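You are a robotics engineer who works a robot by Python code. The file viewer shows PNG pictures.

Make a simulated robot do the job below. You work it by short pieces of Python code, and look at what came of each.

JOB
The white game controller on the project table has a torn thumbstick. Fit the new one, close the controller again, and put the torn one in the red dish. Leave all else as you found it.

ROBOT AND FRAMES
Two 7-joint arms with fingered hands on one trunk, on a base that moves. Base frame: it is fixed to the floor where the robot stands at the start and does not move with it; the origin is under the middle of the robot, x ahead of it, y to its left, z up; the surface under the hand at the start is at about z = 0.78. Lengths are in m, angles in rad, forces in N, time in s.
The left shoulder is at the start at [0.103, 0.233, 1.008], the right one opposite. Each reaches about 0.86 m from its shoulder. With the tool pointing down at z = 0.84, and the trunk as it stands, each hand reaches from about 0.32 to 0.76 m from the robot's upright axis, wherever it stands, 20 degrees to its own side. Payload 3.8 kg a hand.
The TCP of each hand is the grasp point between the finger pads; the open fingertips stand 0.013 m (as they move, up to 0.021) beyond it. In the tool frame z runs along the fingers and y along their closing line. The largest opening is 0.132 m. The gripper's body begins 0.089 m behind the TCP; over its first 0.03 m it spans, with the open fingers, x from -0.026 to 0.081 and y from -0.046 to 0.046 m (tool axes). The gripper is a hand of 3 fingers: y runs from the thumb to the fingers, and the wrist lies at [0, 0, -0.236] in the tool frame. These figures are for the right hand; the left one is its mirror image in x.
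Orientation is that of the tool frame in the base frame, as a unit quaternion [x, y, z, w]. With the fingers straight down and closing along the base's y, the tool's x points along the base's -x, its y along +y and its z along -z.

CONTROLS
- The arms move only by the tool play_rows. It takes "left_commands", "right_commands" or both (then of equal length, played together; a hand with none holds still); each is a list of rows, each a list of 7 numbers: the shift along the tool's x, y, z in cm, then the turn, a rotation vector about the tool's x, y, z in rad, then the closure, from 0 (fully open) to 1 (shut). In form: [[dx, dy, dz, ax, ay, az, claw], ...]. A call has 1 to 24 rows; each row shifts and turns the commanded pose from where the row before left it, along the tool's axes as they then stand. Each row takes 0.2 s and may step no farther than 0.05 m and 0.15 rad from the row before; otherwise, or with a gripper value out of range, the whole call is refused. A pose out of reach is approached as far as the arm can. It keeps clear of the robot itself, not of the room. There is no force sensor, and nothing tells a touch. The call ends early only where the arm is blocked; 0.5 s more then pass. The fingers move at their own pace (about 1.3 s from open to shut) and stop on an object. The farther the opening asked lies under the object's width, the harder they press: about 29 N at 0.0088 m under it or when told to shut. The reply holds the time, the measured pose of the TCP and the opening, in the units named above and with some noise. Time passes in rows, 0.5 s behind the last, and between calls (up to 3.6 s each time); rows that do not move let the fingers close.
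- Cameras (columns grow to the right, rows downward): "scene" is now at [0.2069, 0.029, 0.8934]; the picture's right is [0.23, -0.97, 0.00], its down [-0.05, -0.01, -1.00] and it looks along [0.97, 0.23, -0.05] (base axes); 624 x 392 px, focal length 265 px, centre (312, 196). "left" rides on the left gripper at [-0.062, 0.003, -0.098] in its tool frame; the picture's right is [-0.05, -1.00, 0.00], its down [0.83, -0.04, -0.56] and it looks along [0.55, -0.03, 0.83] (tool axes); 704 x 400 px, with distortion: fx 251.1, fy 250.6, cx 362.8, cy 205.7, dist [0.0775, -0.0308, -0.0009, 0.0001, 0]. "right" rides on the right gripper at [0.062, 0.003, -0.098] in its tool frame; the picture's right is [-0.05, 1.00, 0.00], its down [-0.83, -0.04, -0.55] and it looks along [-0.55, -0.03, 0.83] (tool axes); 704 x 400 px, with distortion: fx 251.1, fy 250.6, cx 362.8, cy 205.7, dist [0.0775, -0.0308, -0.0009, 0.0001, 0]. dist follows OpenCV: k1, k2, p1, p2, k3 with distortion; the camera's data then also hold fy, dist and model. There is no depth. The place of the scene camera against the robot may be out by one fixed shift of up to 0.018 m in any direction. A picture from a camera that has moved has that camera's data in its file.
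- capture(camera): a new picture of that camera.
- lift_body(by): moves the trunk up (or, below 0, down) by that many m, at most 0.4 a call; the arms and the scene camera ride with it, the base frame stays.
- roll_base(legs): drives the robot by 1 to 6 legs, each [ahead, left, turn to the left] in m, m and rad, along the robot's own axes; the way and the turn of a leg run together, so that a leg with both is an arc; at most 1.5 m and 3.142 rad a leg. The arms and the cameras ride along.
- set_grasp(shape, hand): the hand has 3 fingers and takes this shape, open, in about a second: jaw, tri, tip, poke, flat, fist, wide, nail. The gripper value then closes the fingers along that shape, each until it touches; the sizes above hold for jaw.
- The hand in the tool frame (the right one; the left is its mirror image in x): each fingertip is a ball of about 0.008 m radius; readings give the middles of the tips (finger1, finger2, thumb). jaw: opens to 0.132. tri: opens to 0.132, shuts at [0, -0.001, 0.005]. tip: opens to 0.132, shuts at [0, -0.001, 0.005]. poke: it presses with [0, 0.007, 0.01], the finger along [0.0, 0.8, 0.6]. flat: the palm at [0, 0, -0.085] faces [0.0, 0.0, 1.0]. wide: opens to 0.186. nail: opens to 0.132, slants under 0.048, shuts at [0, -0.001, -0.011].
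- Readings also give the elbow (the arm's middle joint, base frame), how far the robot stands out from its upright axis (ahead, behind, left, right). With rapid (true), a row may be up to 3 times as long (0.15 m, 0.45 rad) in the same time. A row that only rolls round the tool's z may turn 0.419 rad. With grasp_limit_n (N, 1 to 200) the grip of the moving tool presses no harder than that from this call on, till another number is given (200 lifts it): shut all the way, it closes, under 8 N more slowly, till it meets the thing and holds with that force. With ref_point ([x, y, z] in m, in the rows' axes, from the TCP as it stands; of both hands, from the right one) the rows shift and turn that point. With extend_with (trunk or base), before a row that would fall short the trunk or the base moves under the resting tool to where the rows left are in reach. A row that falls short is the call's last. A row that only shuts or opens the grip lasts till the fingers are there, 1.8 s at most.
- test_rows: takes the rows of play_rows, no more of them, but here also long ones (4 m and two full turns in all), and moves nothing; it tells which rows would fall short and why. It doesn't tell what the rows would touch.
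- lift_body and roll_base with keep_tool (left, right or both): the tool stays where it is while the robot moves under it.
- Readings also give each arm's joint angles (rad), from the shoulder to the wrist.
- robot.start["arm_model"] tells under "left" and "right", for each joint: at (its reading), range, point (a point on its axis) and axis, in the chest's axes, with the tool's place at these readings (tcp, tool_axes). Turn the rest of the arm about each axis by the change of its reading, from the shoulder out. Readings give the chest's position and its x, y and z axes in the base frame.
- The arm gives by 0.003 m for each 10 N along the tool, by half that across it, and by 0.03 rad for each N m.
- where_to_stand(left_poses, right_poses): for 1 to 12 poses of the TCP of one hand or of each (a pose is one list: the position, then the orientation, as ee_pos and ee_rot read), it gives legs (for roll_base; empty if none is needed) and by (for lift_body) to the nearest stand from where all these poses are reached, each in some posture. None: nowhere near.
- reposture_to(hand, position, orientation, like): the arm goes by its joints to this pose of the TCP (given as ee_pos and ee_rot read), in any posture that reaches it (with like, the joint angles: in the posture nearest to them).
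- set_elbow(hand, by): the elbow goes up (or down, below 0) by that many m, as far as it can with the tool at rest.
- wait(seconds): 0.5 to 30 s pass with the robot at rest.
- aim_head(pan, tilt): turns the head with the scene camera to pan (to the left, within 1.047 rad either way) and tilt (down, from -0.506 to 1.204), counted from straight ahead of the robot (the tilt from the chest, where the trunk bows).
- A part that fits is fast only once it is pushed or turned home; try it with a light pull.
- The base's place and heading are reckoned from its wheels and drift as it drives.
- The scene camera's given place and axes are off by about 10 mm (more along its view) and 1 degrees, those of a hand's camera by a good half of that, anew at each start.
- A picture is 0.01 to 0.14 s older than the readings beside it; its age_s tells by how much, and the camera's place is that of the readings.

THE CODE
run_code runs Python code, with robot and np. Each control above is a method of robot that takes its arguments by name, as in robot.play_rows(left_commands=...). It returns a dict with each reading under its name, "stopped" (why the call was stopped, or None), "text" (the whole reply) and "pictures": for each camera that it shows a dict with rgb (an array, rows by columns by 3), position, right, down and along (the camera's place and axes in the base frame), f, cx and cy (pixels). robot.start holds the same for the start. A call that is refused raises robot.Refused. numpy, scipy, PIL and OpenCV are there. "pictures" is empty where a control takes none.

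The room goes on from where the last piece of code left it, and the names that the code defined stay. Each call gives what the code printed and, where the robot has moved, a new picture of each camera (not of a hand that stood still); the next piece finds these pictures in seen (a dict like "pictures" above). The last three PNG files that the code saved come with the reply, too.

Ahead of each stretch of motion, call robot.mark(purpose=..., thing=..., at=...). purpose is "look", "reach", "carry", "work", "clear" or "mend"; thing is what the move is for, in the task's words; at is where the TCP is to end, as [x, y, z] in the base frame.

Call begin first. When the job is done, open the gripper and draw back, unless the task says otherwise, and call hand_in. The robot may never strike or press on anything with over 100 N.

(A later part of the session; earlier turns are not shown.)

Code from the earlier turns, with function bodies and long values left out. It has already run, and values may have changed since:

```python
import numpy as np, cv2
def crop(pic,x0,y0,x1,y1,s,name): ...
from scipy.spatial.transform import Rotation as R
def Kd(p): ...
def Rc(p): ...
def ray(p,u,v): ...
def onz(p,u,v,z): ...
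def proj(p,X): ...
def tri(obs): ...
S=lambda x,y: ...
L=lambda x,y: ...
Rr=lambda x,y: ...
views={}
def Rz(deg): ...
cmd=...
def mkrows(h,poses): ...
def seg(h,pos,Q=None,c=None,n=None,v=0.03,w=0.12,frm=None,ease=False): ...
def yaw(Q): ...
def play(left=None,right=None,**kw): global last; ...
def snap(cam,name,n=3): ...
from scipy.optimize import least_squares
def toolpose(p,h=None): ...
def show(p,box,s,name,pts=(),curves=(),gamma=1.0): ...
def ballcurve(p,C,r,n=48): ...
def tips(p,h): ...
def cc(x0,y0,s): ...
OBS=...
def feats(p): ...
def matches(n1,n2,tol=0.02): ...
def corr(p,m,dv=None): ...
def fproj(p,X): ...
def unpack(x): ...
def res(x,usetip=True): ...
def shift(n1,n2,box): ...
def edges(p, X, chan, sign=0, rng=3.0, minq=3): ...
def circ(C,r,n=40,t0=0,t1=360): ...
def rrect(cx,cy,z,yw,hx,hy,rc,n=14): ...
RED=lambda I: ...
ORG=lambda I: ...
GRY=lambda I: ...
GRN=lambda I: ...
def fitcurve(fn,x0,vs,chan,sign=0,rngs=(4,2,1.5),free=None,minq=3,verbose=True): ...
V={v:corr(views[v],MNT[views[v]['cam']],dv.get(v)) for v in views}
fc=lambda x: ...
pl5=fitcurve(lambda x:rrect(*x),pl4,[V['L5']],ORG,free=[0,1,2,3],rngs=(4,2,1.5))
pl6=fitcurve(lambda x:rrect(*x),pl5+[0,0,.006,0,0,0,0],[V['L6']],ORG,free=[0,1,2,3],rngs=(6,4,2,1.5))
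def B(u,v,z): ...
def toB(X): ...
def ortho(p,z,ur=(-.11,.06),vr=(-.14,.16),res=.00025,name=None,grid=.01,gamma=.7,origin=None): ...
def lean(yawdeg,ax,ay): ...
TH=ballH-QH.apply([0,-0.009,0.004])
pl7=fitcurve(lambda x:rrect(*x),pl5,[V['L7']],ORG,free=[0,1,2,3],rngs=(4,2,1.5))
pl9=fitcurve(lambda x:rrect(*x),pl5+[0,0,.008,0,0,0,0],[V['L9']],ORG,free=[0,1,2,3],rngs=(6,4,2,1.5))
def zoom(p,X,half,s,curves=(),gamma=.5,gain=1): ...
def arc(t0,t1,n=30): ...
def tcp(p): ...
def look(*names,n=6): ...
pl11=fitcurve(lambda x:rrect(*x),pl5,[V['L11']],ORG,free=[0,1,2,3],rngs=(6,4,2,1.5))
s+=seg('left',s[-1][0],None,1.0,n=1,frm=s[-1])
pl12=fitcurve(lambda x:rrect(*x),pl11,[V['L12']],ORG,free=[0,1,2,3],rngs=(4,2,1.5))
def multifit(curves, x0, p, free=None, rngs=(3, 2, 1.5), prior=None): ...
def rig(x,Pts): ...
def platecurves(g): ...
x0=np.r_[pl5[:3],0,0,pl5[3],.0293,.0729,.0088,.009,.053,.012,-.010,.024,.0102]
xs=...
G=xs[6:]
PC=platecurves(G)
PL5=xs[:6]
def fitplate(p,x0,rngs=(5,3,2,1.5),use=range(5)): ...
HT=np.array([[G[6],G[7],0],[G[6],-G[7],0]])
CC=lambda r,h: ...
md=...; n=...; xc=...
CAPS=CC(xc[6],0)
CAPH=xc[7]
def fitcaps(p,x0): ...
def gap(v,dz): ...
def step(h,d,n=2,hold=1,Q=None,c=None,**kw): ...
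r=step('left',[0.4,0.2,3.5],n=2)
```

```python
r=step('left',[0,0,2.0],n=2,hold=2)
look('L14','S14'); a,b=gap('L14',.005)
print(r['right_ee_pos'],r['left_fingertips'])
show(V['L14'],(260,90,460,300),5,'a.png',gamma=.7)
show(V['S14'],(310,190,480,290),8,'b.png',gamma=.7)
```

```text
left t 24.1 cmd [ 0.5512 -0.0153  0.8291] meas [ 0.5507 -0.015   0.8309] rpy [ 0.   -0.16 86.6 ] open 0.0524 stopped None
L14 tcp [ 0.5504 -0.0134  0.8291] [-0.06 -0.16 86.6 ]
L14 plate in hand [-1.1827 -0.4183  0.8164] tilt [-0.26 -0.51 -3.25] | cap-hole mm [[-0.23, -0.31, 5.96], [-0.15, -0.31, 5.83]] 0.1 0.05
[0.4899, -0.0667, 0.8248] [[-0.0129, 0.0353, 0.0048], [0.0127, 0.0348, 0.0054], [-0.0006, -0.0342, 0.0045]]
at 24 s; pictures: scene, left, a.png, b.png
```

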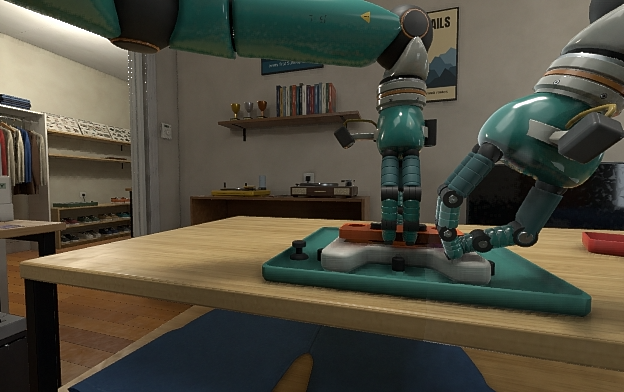

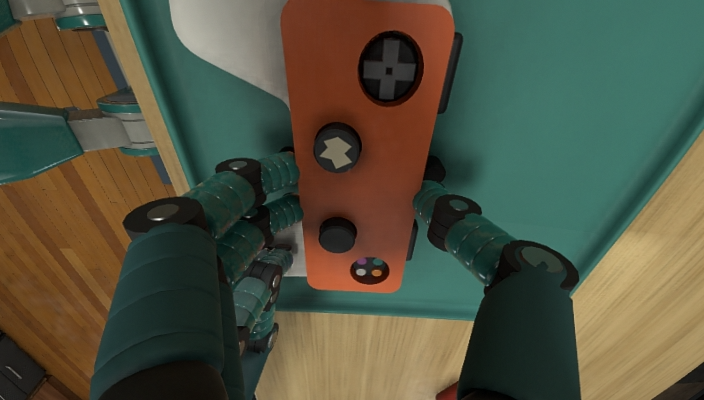

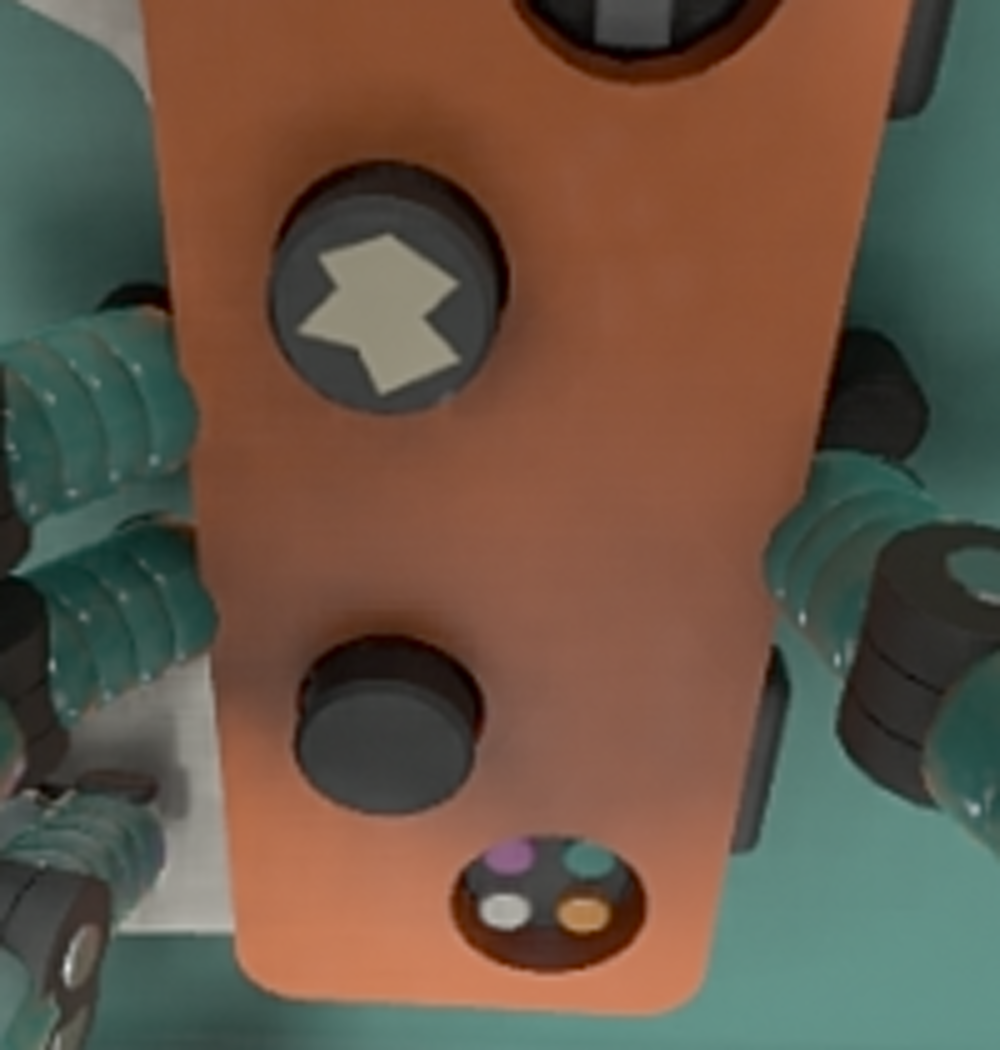

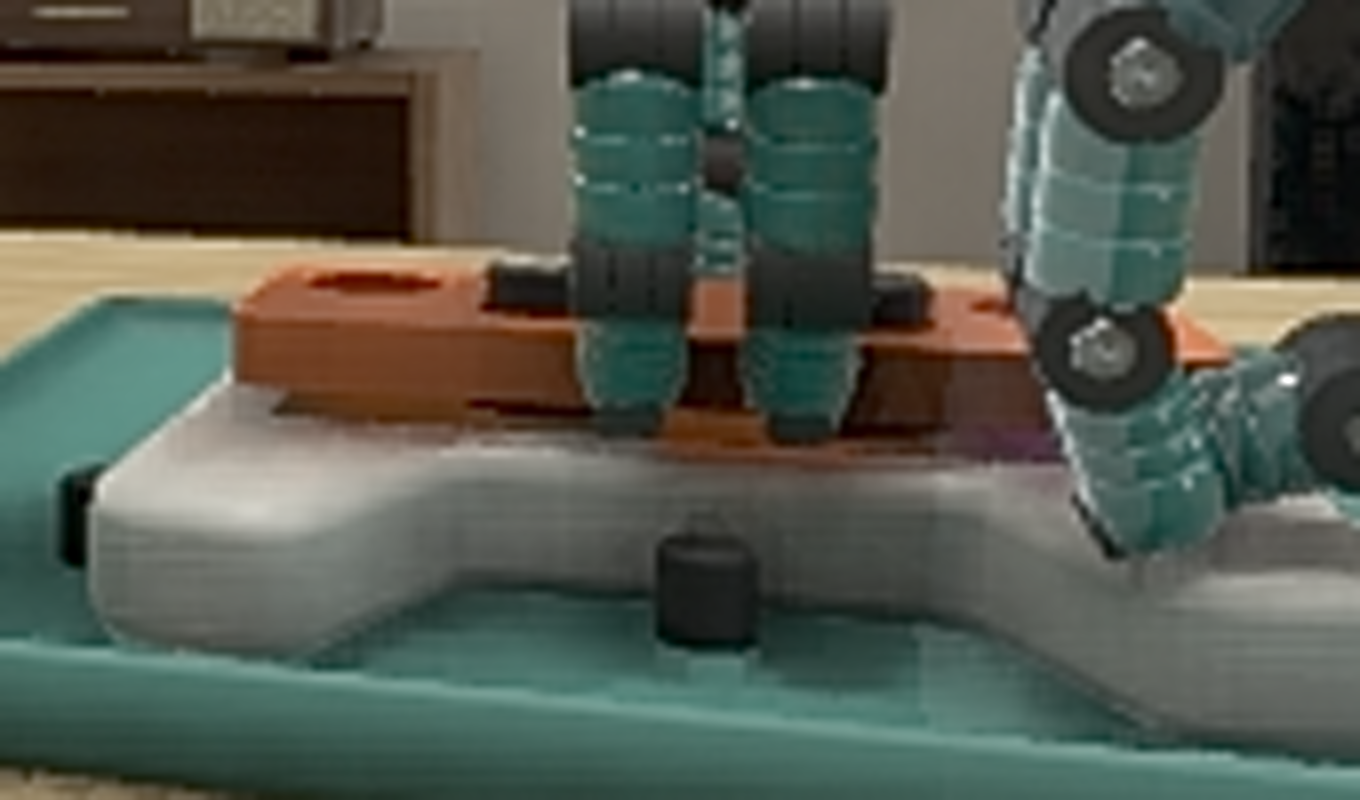

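```python
r=step('left',[0,-0.1,3.5],n=3,hold=2)
look('L15','S15'); a,b=gap('L15',.009)
print(r['left_fingertips'])
show(V['L15'],(260,90,460,300),5,'a.png',gamma=.7)
```

```text
left t 25.2 cmd [ 0.5512 -0.0154  0.8326] meas [ 0.5498 -0.0151  0.833 ] rpy [ 0.   -0.16 86.6 ] open 0.0524 stopped None
L15 tcp [ 0.5491 -0.0147  0.8331] [ 0.02 -0.16 86.54]
L15 plate in hand [-1.1736 -0.4213  0.784 ] tilt [-0.27 -0.41 -3.32] | cap-hole mm [[0.46, 0.38, 3.15], [0.56, 0.37, 3.0]] 0.1 0.09
[[-0.0129, 0.0353, 0.0048], [0.0127, 0.0348, 0.0054], [-0.0006, -0.0342, 0.0045]]
at 25 s; pictures: scene, left, a.png
```

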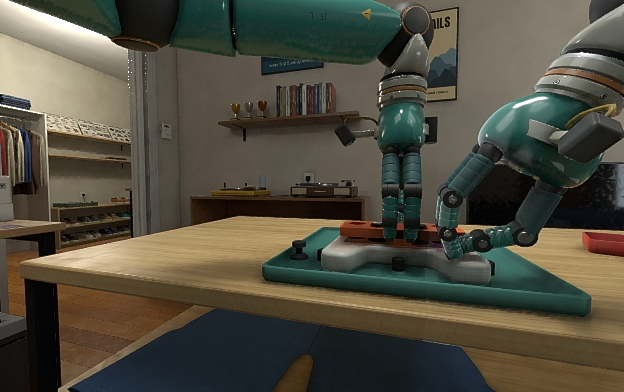

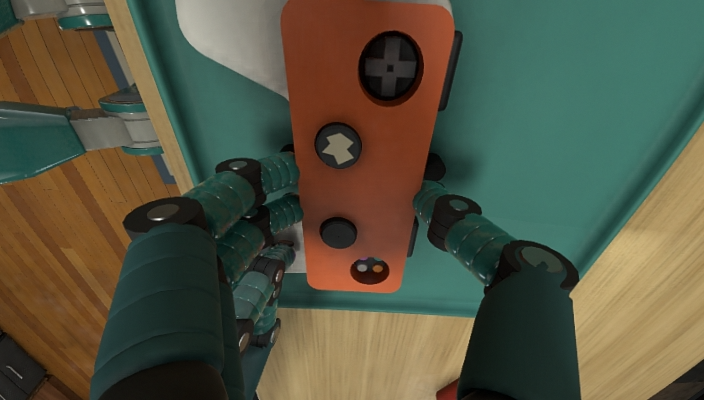

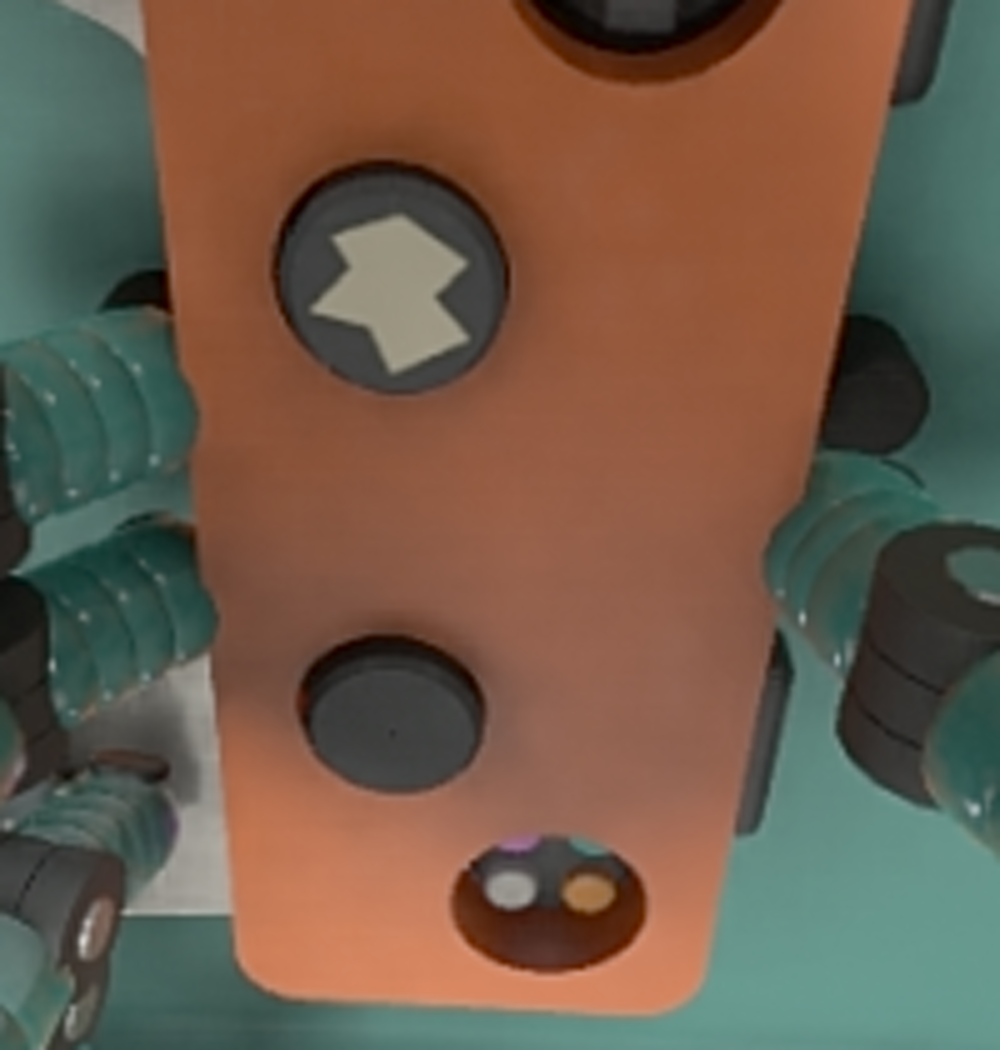

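```python
r=step('left',[0.6,0.4,3.5],n=3,hold=2)
look('L16','S16')
a,m1,n1=fitplate(V['L16'],a+[0,0,.003,0,0,0]); print('in hand',(a[:3]-tcp(views['L16'])[0])*1e3,np.degrees(a[3:]),m1)
CT=[circ(HT[0],.0095,40),circ(HT[1],.0095,40)]
show(V['L16'],(260,90,460,300),5,'a.png',gamma=.6)
show(V['S16'],(310,190,480,290),8,'b.png',gamma=.7)
```

```text
left t 26.6 cmd [ 0.5518 -0.015   0.8361] meas [ 0.5507 -0.0151  0.8367] rpy [ 0.   -0.16 86.6 ] open 0.0524 stopped None
L16 tcp [ 0.5506 -0.0142  0.8351] [ 0.03 -0.1  86.54]
in hand [-1.1591 -0.4291  0.8411] [-0.2925 -0.3668 -3.3069] 0.1025499016011572
at 27 s; pictures: scene, left, a.png, b.png
```

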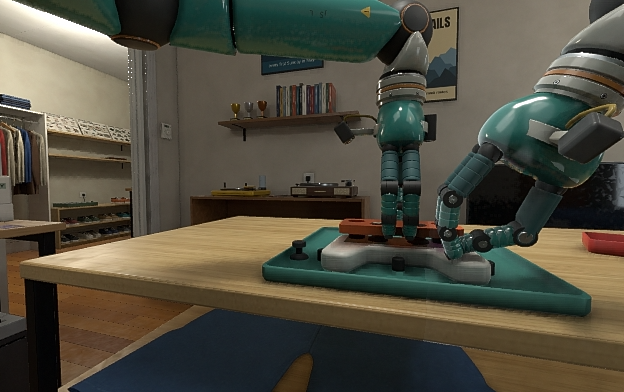

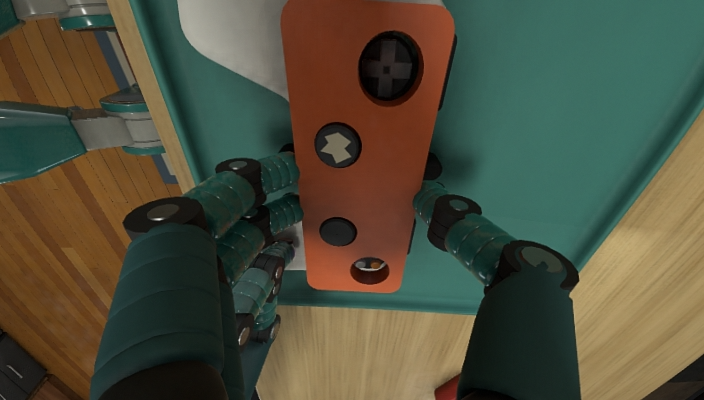

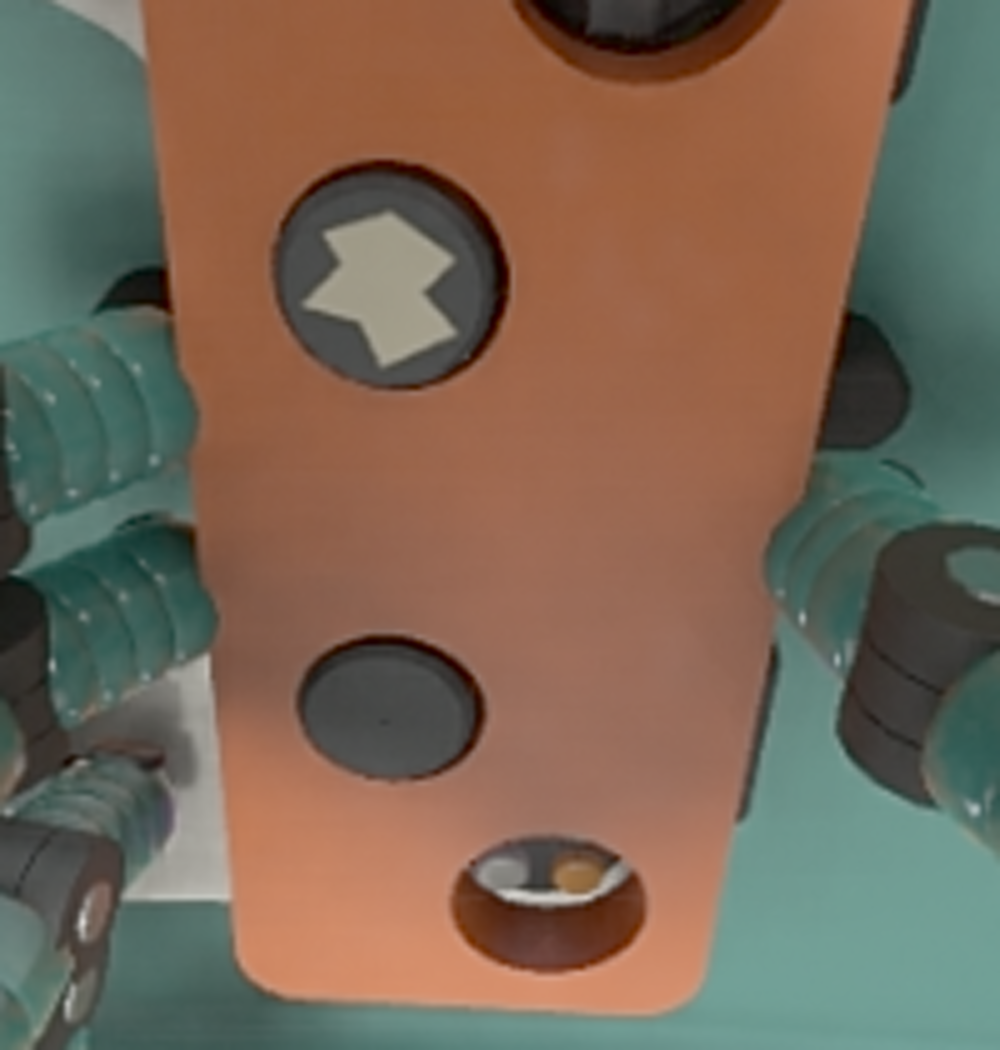

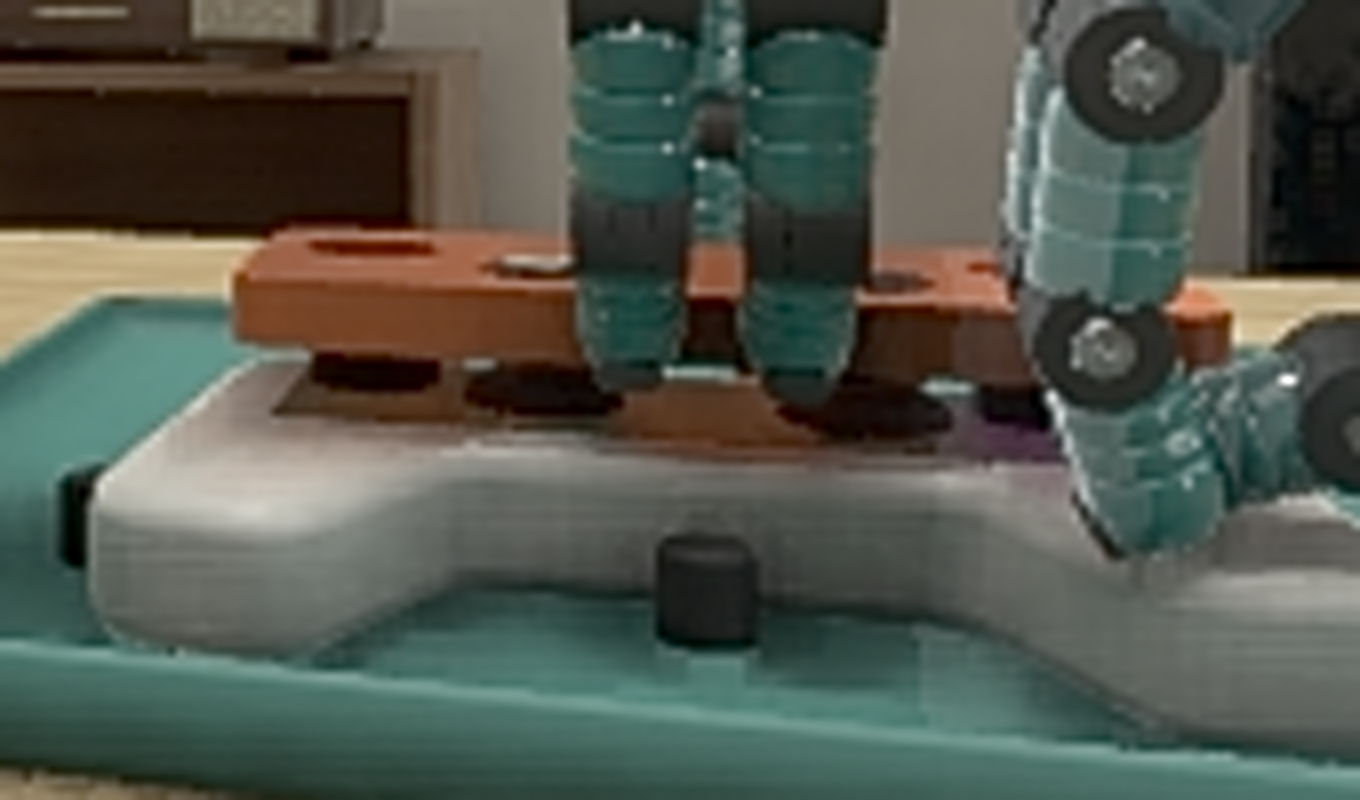

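```python
r=step('left',[0.1,-0.1,6],n=4,hold=1)
look('L17','S17')
a,m1,n1=fitplate(V['L17'],a+[0,0,.006,0,0,0]); print('in hand',(a[:3]-tcp(views['L17'])[0])*1e3,np.degrees(a[3:]),m1)
show(V['L17'],(260,90,460,300),5,'a.png',gamma=.6)
show(V['S17'],(310,190,480,290),8,'b.png',gamma=.7)
```

```text
left t 27.6 cmd [ 0.5519 -0.0151  0.8421] meas [ 0.5512 -0.015   0.8412] rpy [ 0.   -0.16 86.6 ] open 0.0524 stopped None
L17 tcp [ 0.5509 -0.0139  0.842 ] [-0.02 -0.03 86.48]
in hand [-1.1936 -0.4304  0.8347] [-0.3741 -0.4413 -3.3776] 0.10165535145099125
at 28 s; pictures: scene, left, a.png, b.png
```

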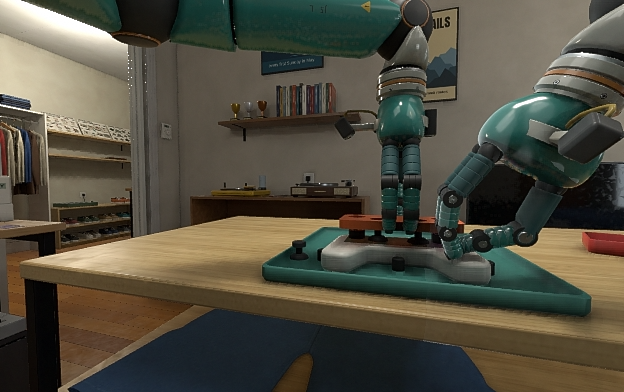

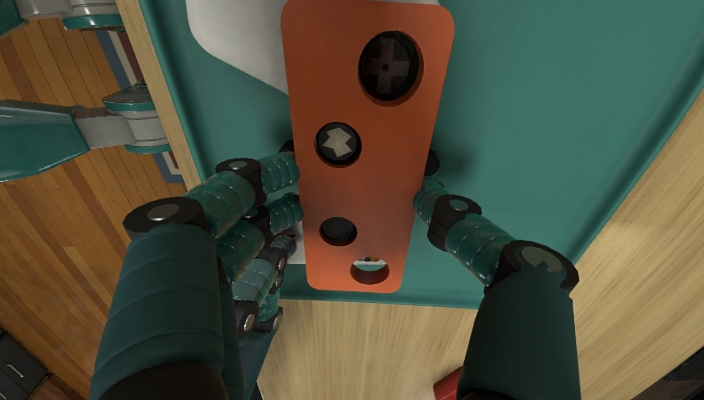

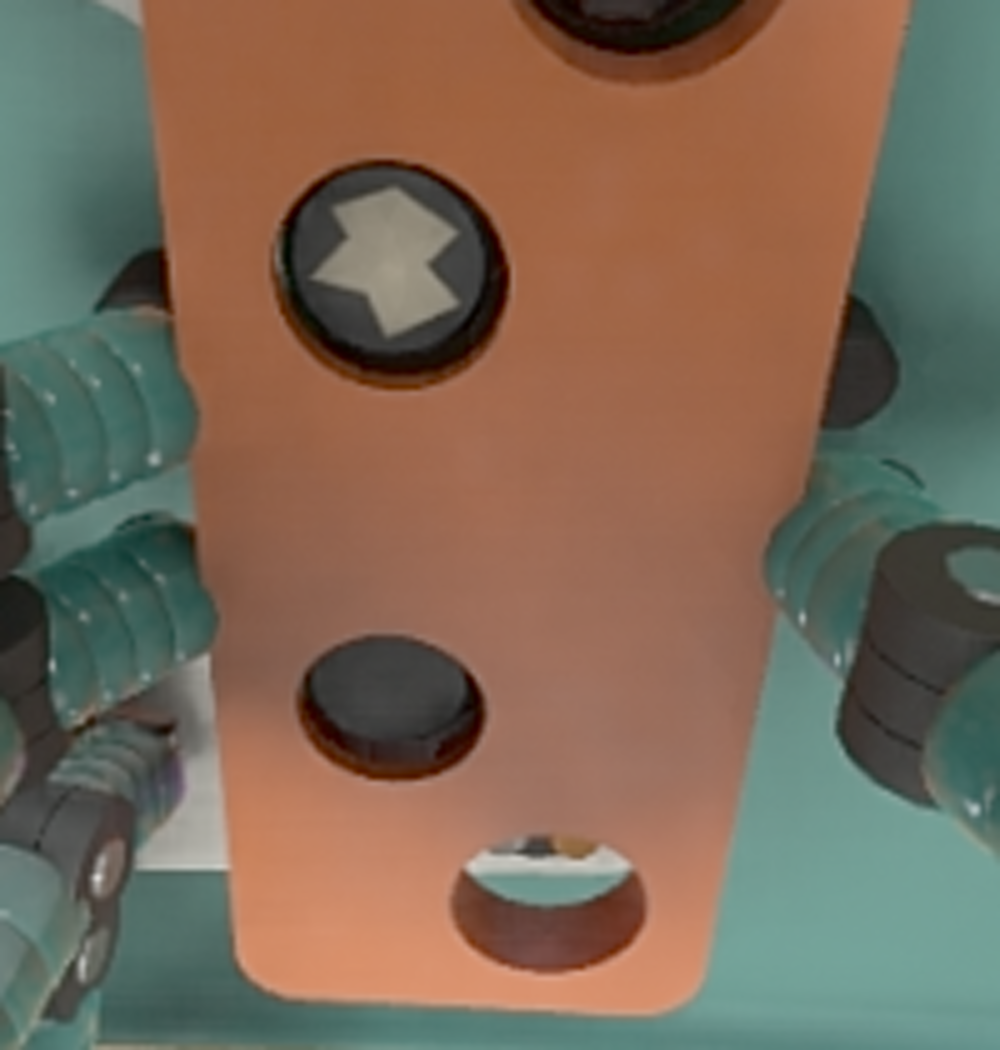

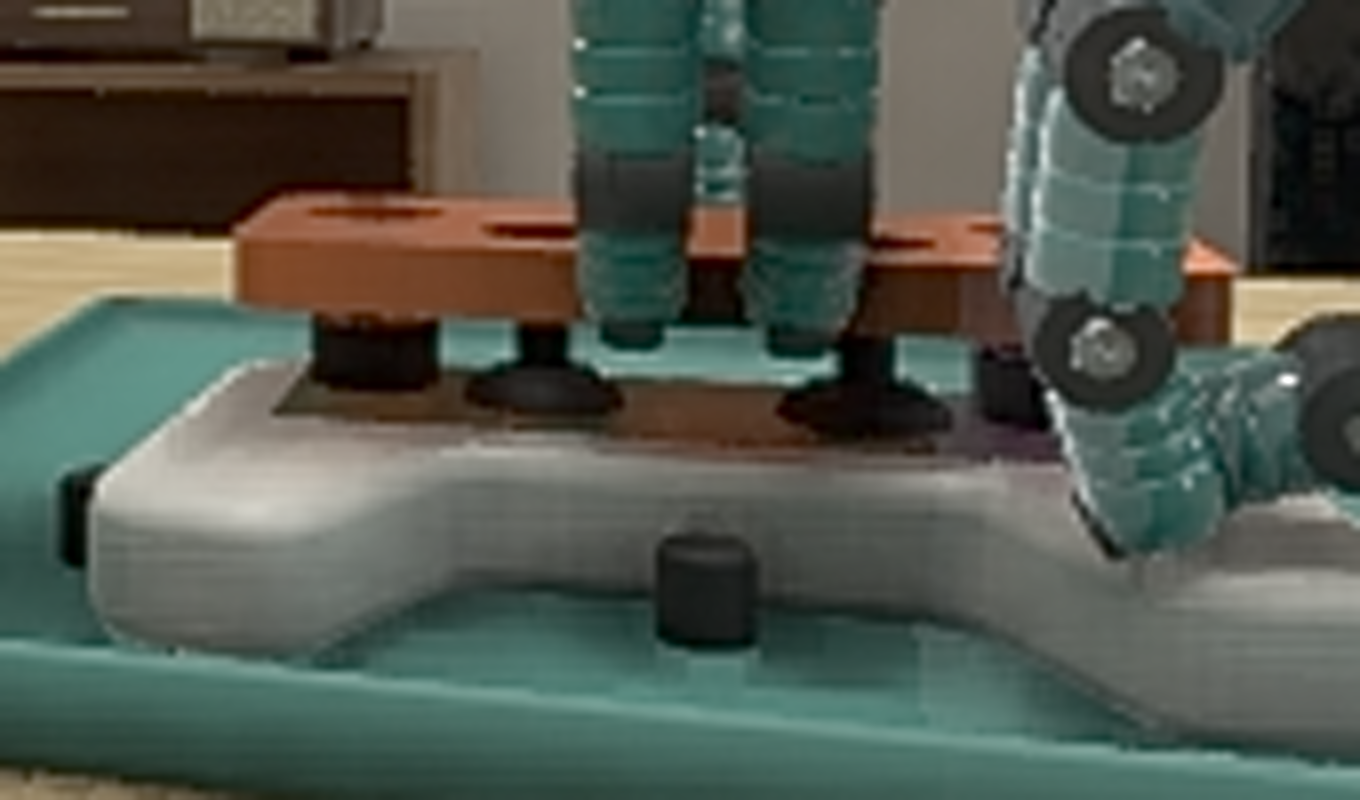

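```python
def inplane(p,uv,t,Q,xt):
    o,r_=ray(p,*uv); o=Q.inv().apply(o-t); r_=Q.inv().apply(r_); return o+r_*(xt-o[0])/r_[0]
f=cc(340,120,6); t,Q=tcp(views['R8'])
for nm,uv,xt in (('th DIP',(857,733),.011),('th PIP',(1115,697),.013),('th MCP',(1245,390),.012),('f DIP',(655,677),.022),('f PIP',(678,468),.023),('f MCP',(900,180),.022),('th PIP bottom',(1115,750),0.013)):
    X=inplane(V['S8'],f(*uv),t,Q,xt); print(nm,X,toB(t+Q.apply(X)))
QP=cmd['left']['R']; PT=B(.108,.03,.7975)
s=seg('left',cmd['left']['p']+[0,0,.02],n=3); s+=seg('left',PT+[0,0,.06],n=5,frm=s[-1]); s+=seg('left',PT,n=4,frm=s[-1])
print(robot.test_rows(left_commands=mkrows('left',s))['text'])
print(onz(V['R0'],*cc(160,130,4)(385,385),0.785), onz(V['L1'],663,283,0.795))
for xy in ((315,258),(528,345),(445,540),(262,490)): print(onz(V['R0'],*cc(160,130,4)(*xy),0.80))
```

```text
th DIP [ 0.011  -0.0156 -0.0177] [-0.0697 -0.0758  0.8309]
th PIP [ 0.013  -0.0389 -0.0425] [-0.0746 -0.1083  0.84  ]
th MCP [ 0.012  -0.0243 -0.0886] [-0.0818 -0.1189  0.8866]
f DIP [ 0.022   0.0169 -0.011 ] [-0.0811 -0.044   0.8398]
f PIP [ 0.023   0.0335 -0.041 ] [-0.0877 -0.0447  0.8734]
f MCP [ 0.022   0.033  -0.0912] [-0.0949 -0.0704  0.916 ]
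th PIP bottom [ 0.013  -0.0439 -0.0357] [-0.0732 -0.1092  0.8317]
every row is in reach
left fingertips at the last pose, as now bent (base frame): [[0.624, 0.022, 0.792], [0.623, -0.002, 0.792], [0.692, 0.006, 0.793]]
[ 0.703  -0.3613  0.785 ] [ 0.7037 -0.356   0.795 ]
[ 0.649  -0.3585  0.8   ]
[ 0.68   -0.3096  0.8   ]
[ 0.7549 -0.3517  0.8   ]
[ 0.7295 -0.4007  0.8   ]
at 28 s; pictures: scene
```

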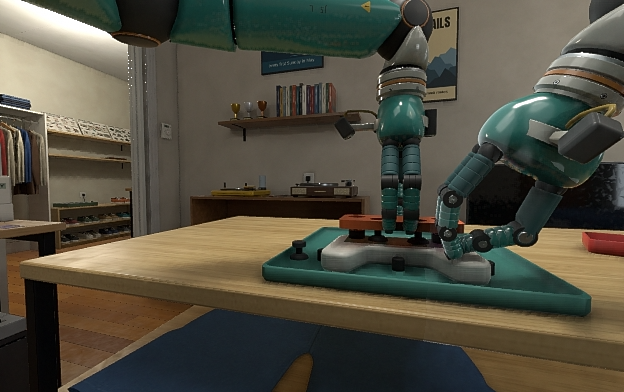

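```python
from scipy.interpolate import CubicSpline, PchipInterpolator
def curve(h,pts,n,Q=None,c=None,frm=None,r0=0,r1=1,c0=0,c1=1):
    p0,Q0,cs=frm if frm else (cmd[h]['p'],cmd[h]['R'],cmd[h]['c'])
    Pn=np.array([p0]+[np.array(q,float) for q in pts]); d=np.r_[0,np.cumsum(np.linalg.norm(np.diff(Pn,axis=0),axis=1)**.75)]; d/=d[-1]
    f=PchipInterpolator(d,Pn); Q=Q0 if Q is None else Q; c=cs if c is None else c; rv=(Q0.inv()*Q).as_rotvec(); out=[]
    for i in range(1,n+1):
        t=i/n; e=0.5*t+0.5*(3*t*t-2*t**3)
        out.append((f(e),Q0*R.from_rotvec(rv*np.clip((t-r0)/(r1-r0),0,1)),cs+(c-cs)*np.clip((t-c0)/(c1-c0),0,1)))
    return out
def chk(h,ps):
    rw=np.array(mkrows(h,ps)); print(h,len(ps),'max step cm',np.linalg.norm(rw[:,:3],axis=1).max().round(2),'rad',np.linalg.norm(rw[:,3:6],axis=1).max().round(3))
robot.mark(purpose='carry',thing="the controller's faceplate",at=[float(x) for x in PT])
p0=cmd['left']['p']
sl=seg('left',p0+[0,0,.012],n=3)
sl+=curve('left',[p0+[0.008,0.002,.024],B(.075,.022,.866),PT+[0,0,.035],PT+[0,0,.008]],12,frm=sl[-1])
QS=Rz(72)
hold=(cmd['right']['p'],cmd['right']['R'],1.0)
sr=[hold]*2+seg('right',TH+[-.002,-.006,.014],n=2)
sr+=curve('right',[TH+[0.004,-.012,.04],[0.525,-0.065,0.885]],12,QS,0.62,frm=sr[-1],c0=.2)
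chk('left',sl);chk('right',sr)
r=play(left=sl+[sl[-1]]*2,right=sr+[sr[-1]])
look('L18','R18','S18',n=8)
print(r['right_joint angles'],r['left_joint angles'])
a18,m1,n1=fitplate(V['L18'],np.r_[tcp(views['L18'])[0]+[-.0012,-.0004,.0008],a[3:]]); print('in hand',(a18[:3]-tcp(views['L18'])[0])*1e3,np.degrees(a18[3:]),m1)
show(V['R18'],(230,60,520,330),4,'a.png',gamma=.7)
show(V['S18'],(280,170,500,290),7,'b.png',gamma=.7)
```

```text
left 15 max step cm 2.04 rad 0.0
right 16 max step cm 1.14 rad 0.118
left t 31.5 cmd [0.6589 0.0079 0.8055] meas [0.6585 0.0083 0.8045] rpy [ 0.   -0.16 86.6 ] open 0.0522 stopped None
right t 31.5 cmd [ 0.525 -0.065  0.885] meas [ 0.5237 -0.0642  0.8846] rpy [ 0.07  0.09 72.02] open 0.0489 stopped None
L18 tcp [0.6581 0.0091 0.8063] [ 0.06 -0.11 86.48]
R18 tcp [ 0.5245 -0.0648  0.8829] [ 0.19  0.13 72.13]
[2.101, 0.866, -1.122, 1.628, -1.456, 1.775, 1.566] [2.199, 0.429, -1.459, 0.705, -1.415, 1.55, 0.688]
in hand [-1.1398 -0.4354  0.9   ] [-0.2918 -0.3045 -3.3515] 0.10020927804670808
at 31 s; pictures: scene, right, left, a.png, b.png
```

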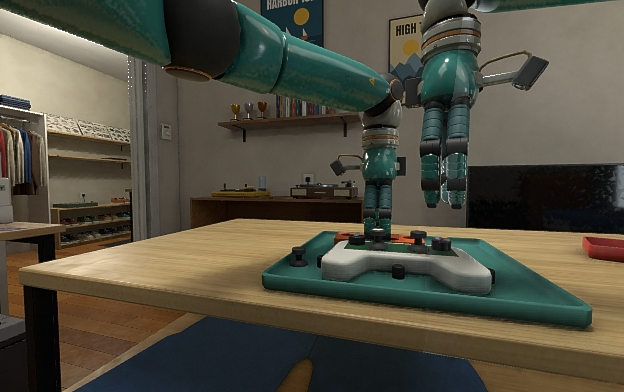

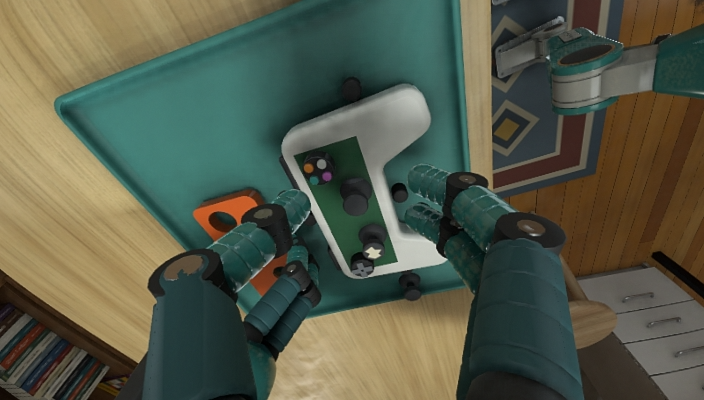

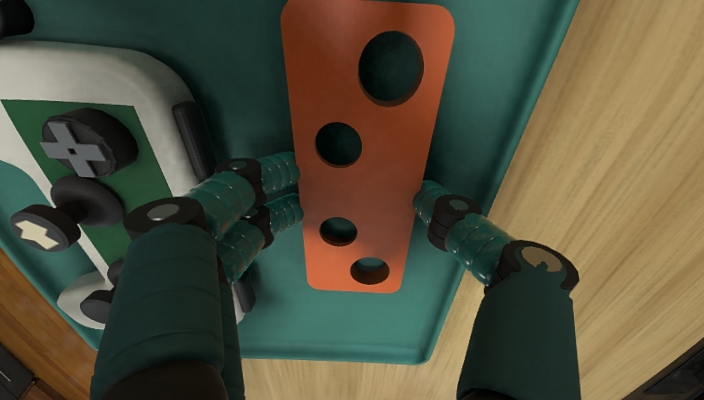

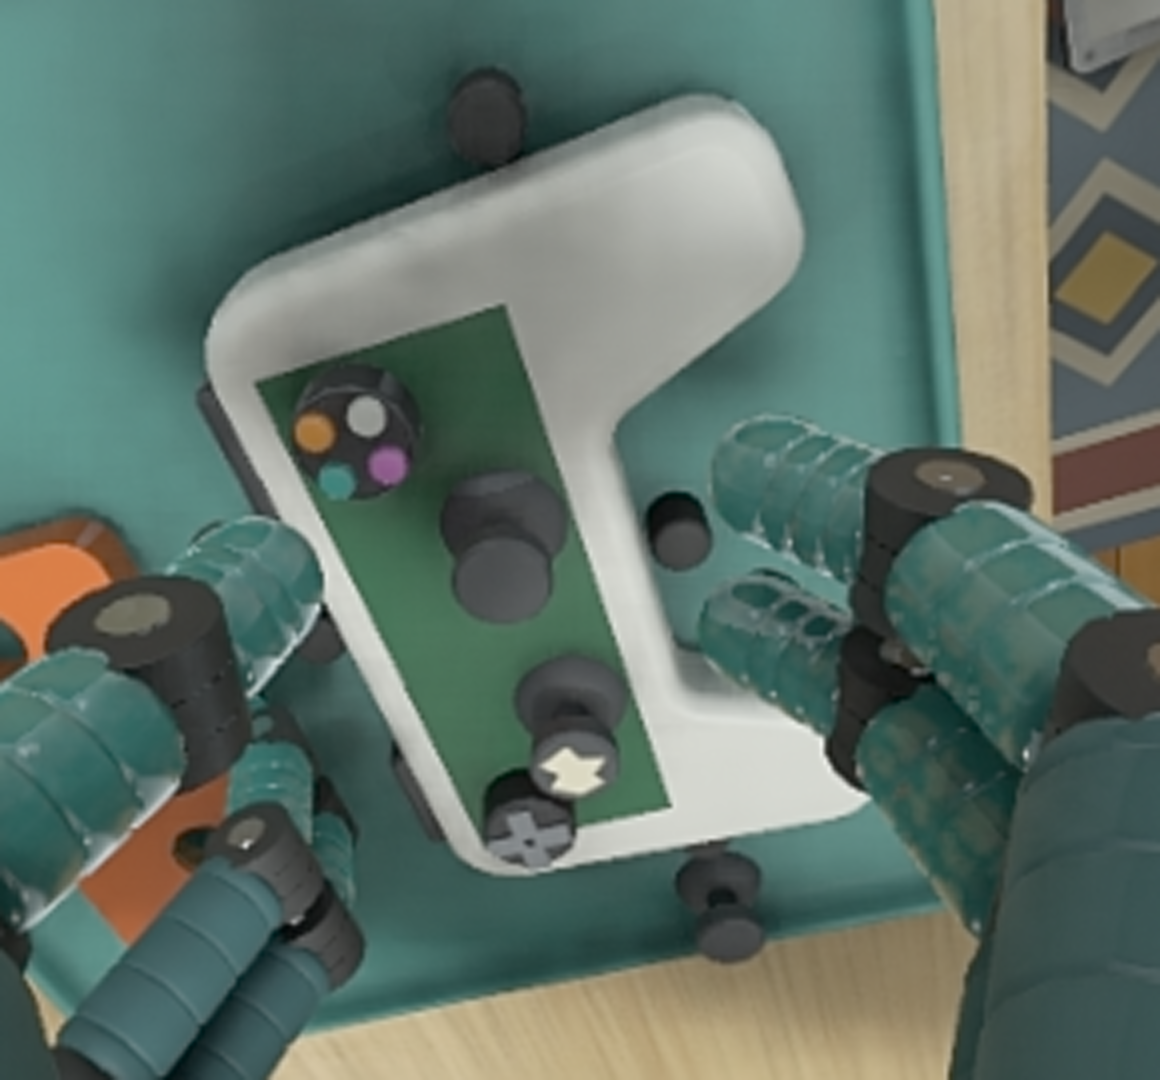

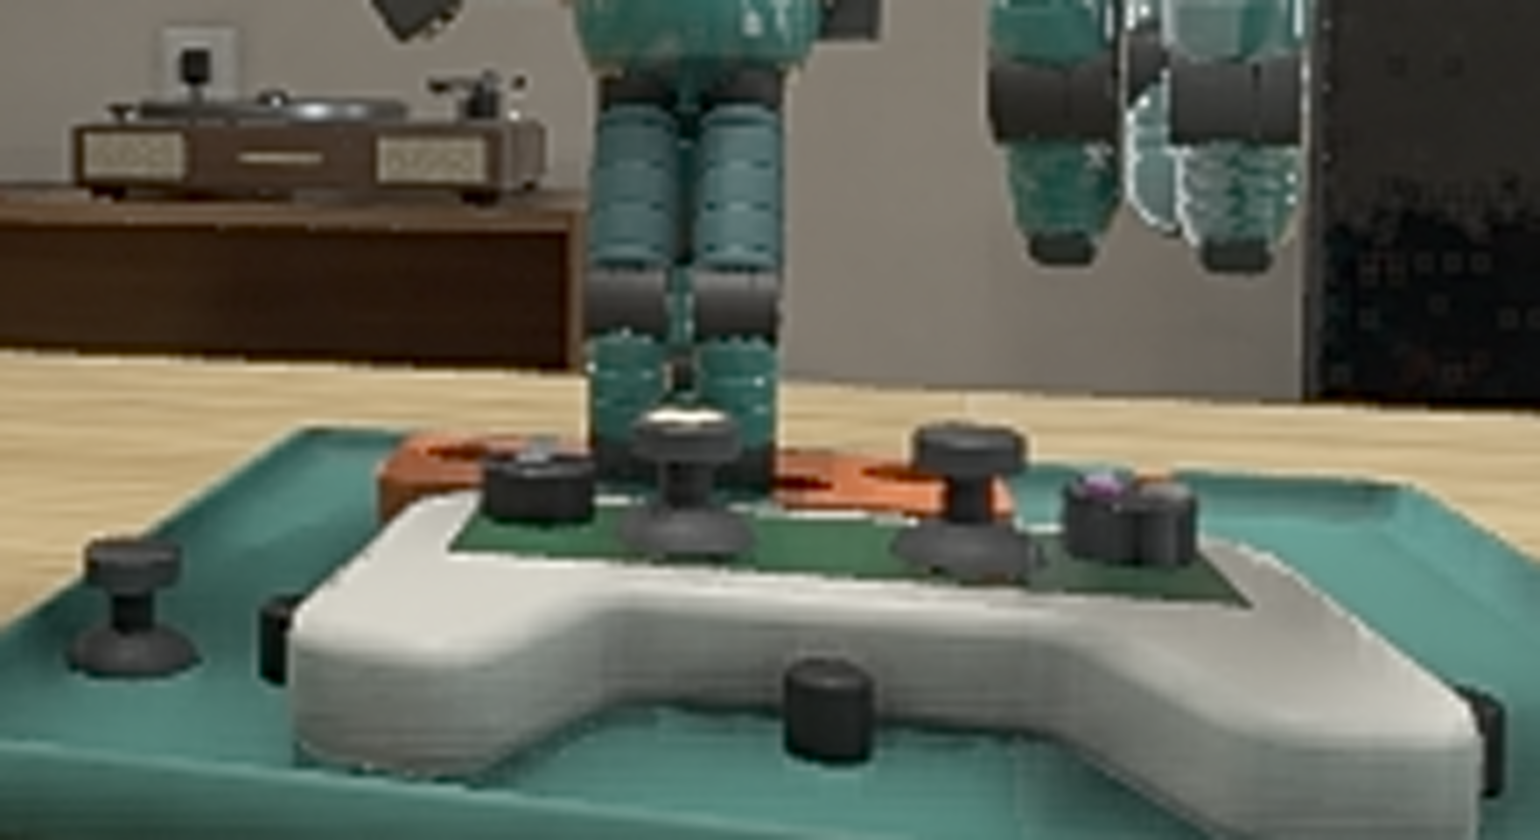

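```python
g=cc(230,60,4); s18=cc(280,170,7); s2=cc(250,200,6)
OBS['R18']=dict(white2=g(366,416),orange2=g(314,433),purple2=g(387,466),cyan2=g(336,482),good2=g(503,582),torn2=g(575,768),dpad2=g(529,845),new=g(729,937),pegN=g(682,545),pcbFR=g(257,383),pcbNR=g(506,303),pcbNL=g(671,805))
OBS['S18']=dict(pcbNL=s18(447,549),pcbNR=s18(1255,606),good2=s18(969,431),torn2=s18(686,417),new=s18(133,545),pegN=s18(829,668),purple2=s18(1100,483))
OBS['R7']=dict(white2=g(481,736),purple2=g(526,714),cyan2=g(526,747),orange2=g(483,766),new=g(1108,298),pegN=g(672,376))
show(V['L18'],(0,80,200,340),4,'a.png',gamma=.7)
show(V['L12'],(290,20,450,300),4,'b.png',gamma=.7)
show(V['L3'],(270,20,450,270),4,'c.png',gamma=.7)
```

```text
at 31 s; pictures: a.png, b.png, c.png
```

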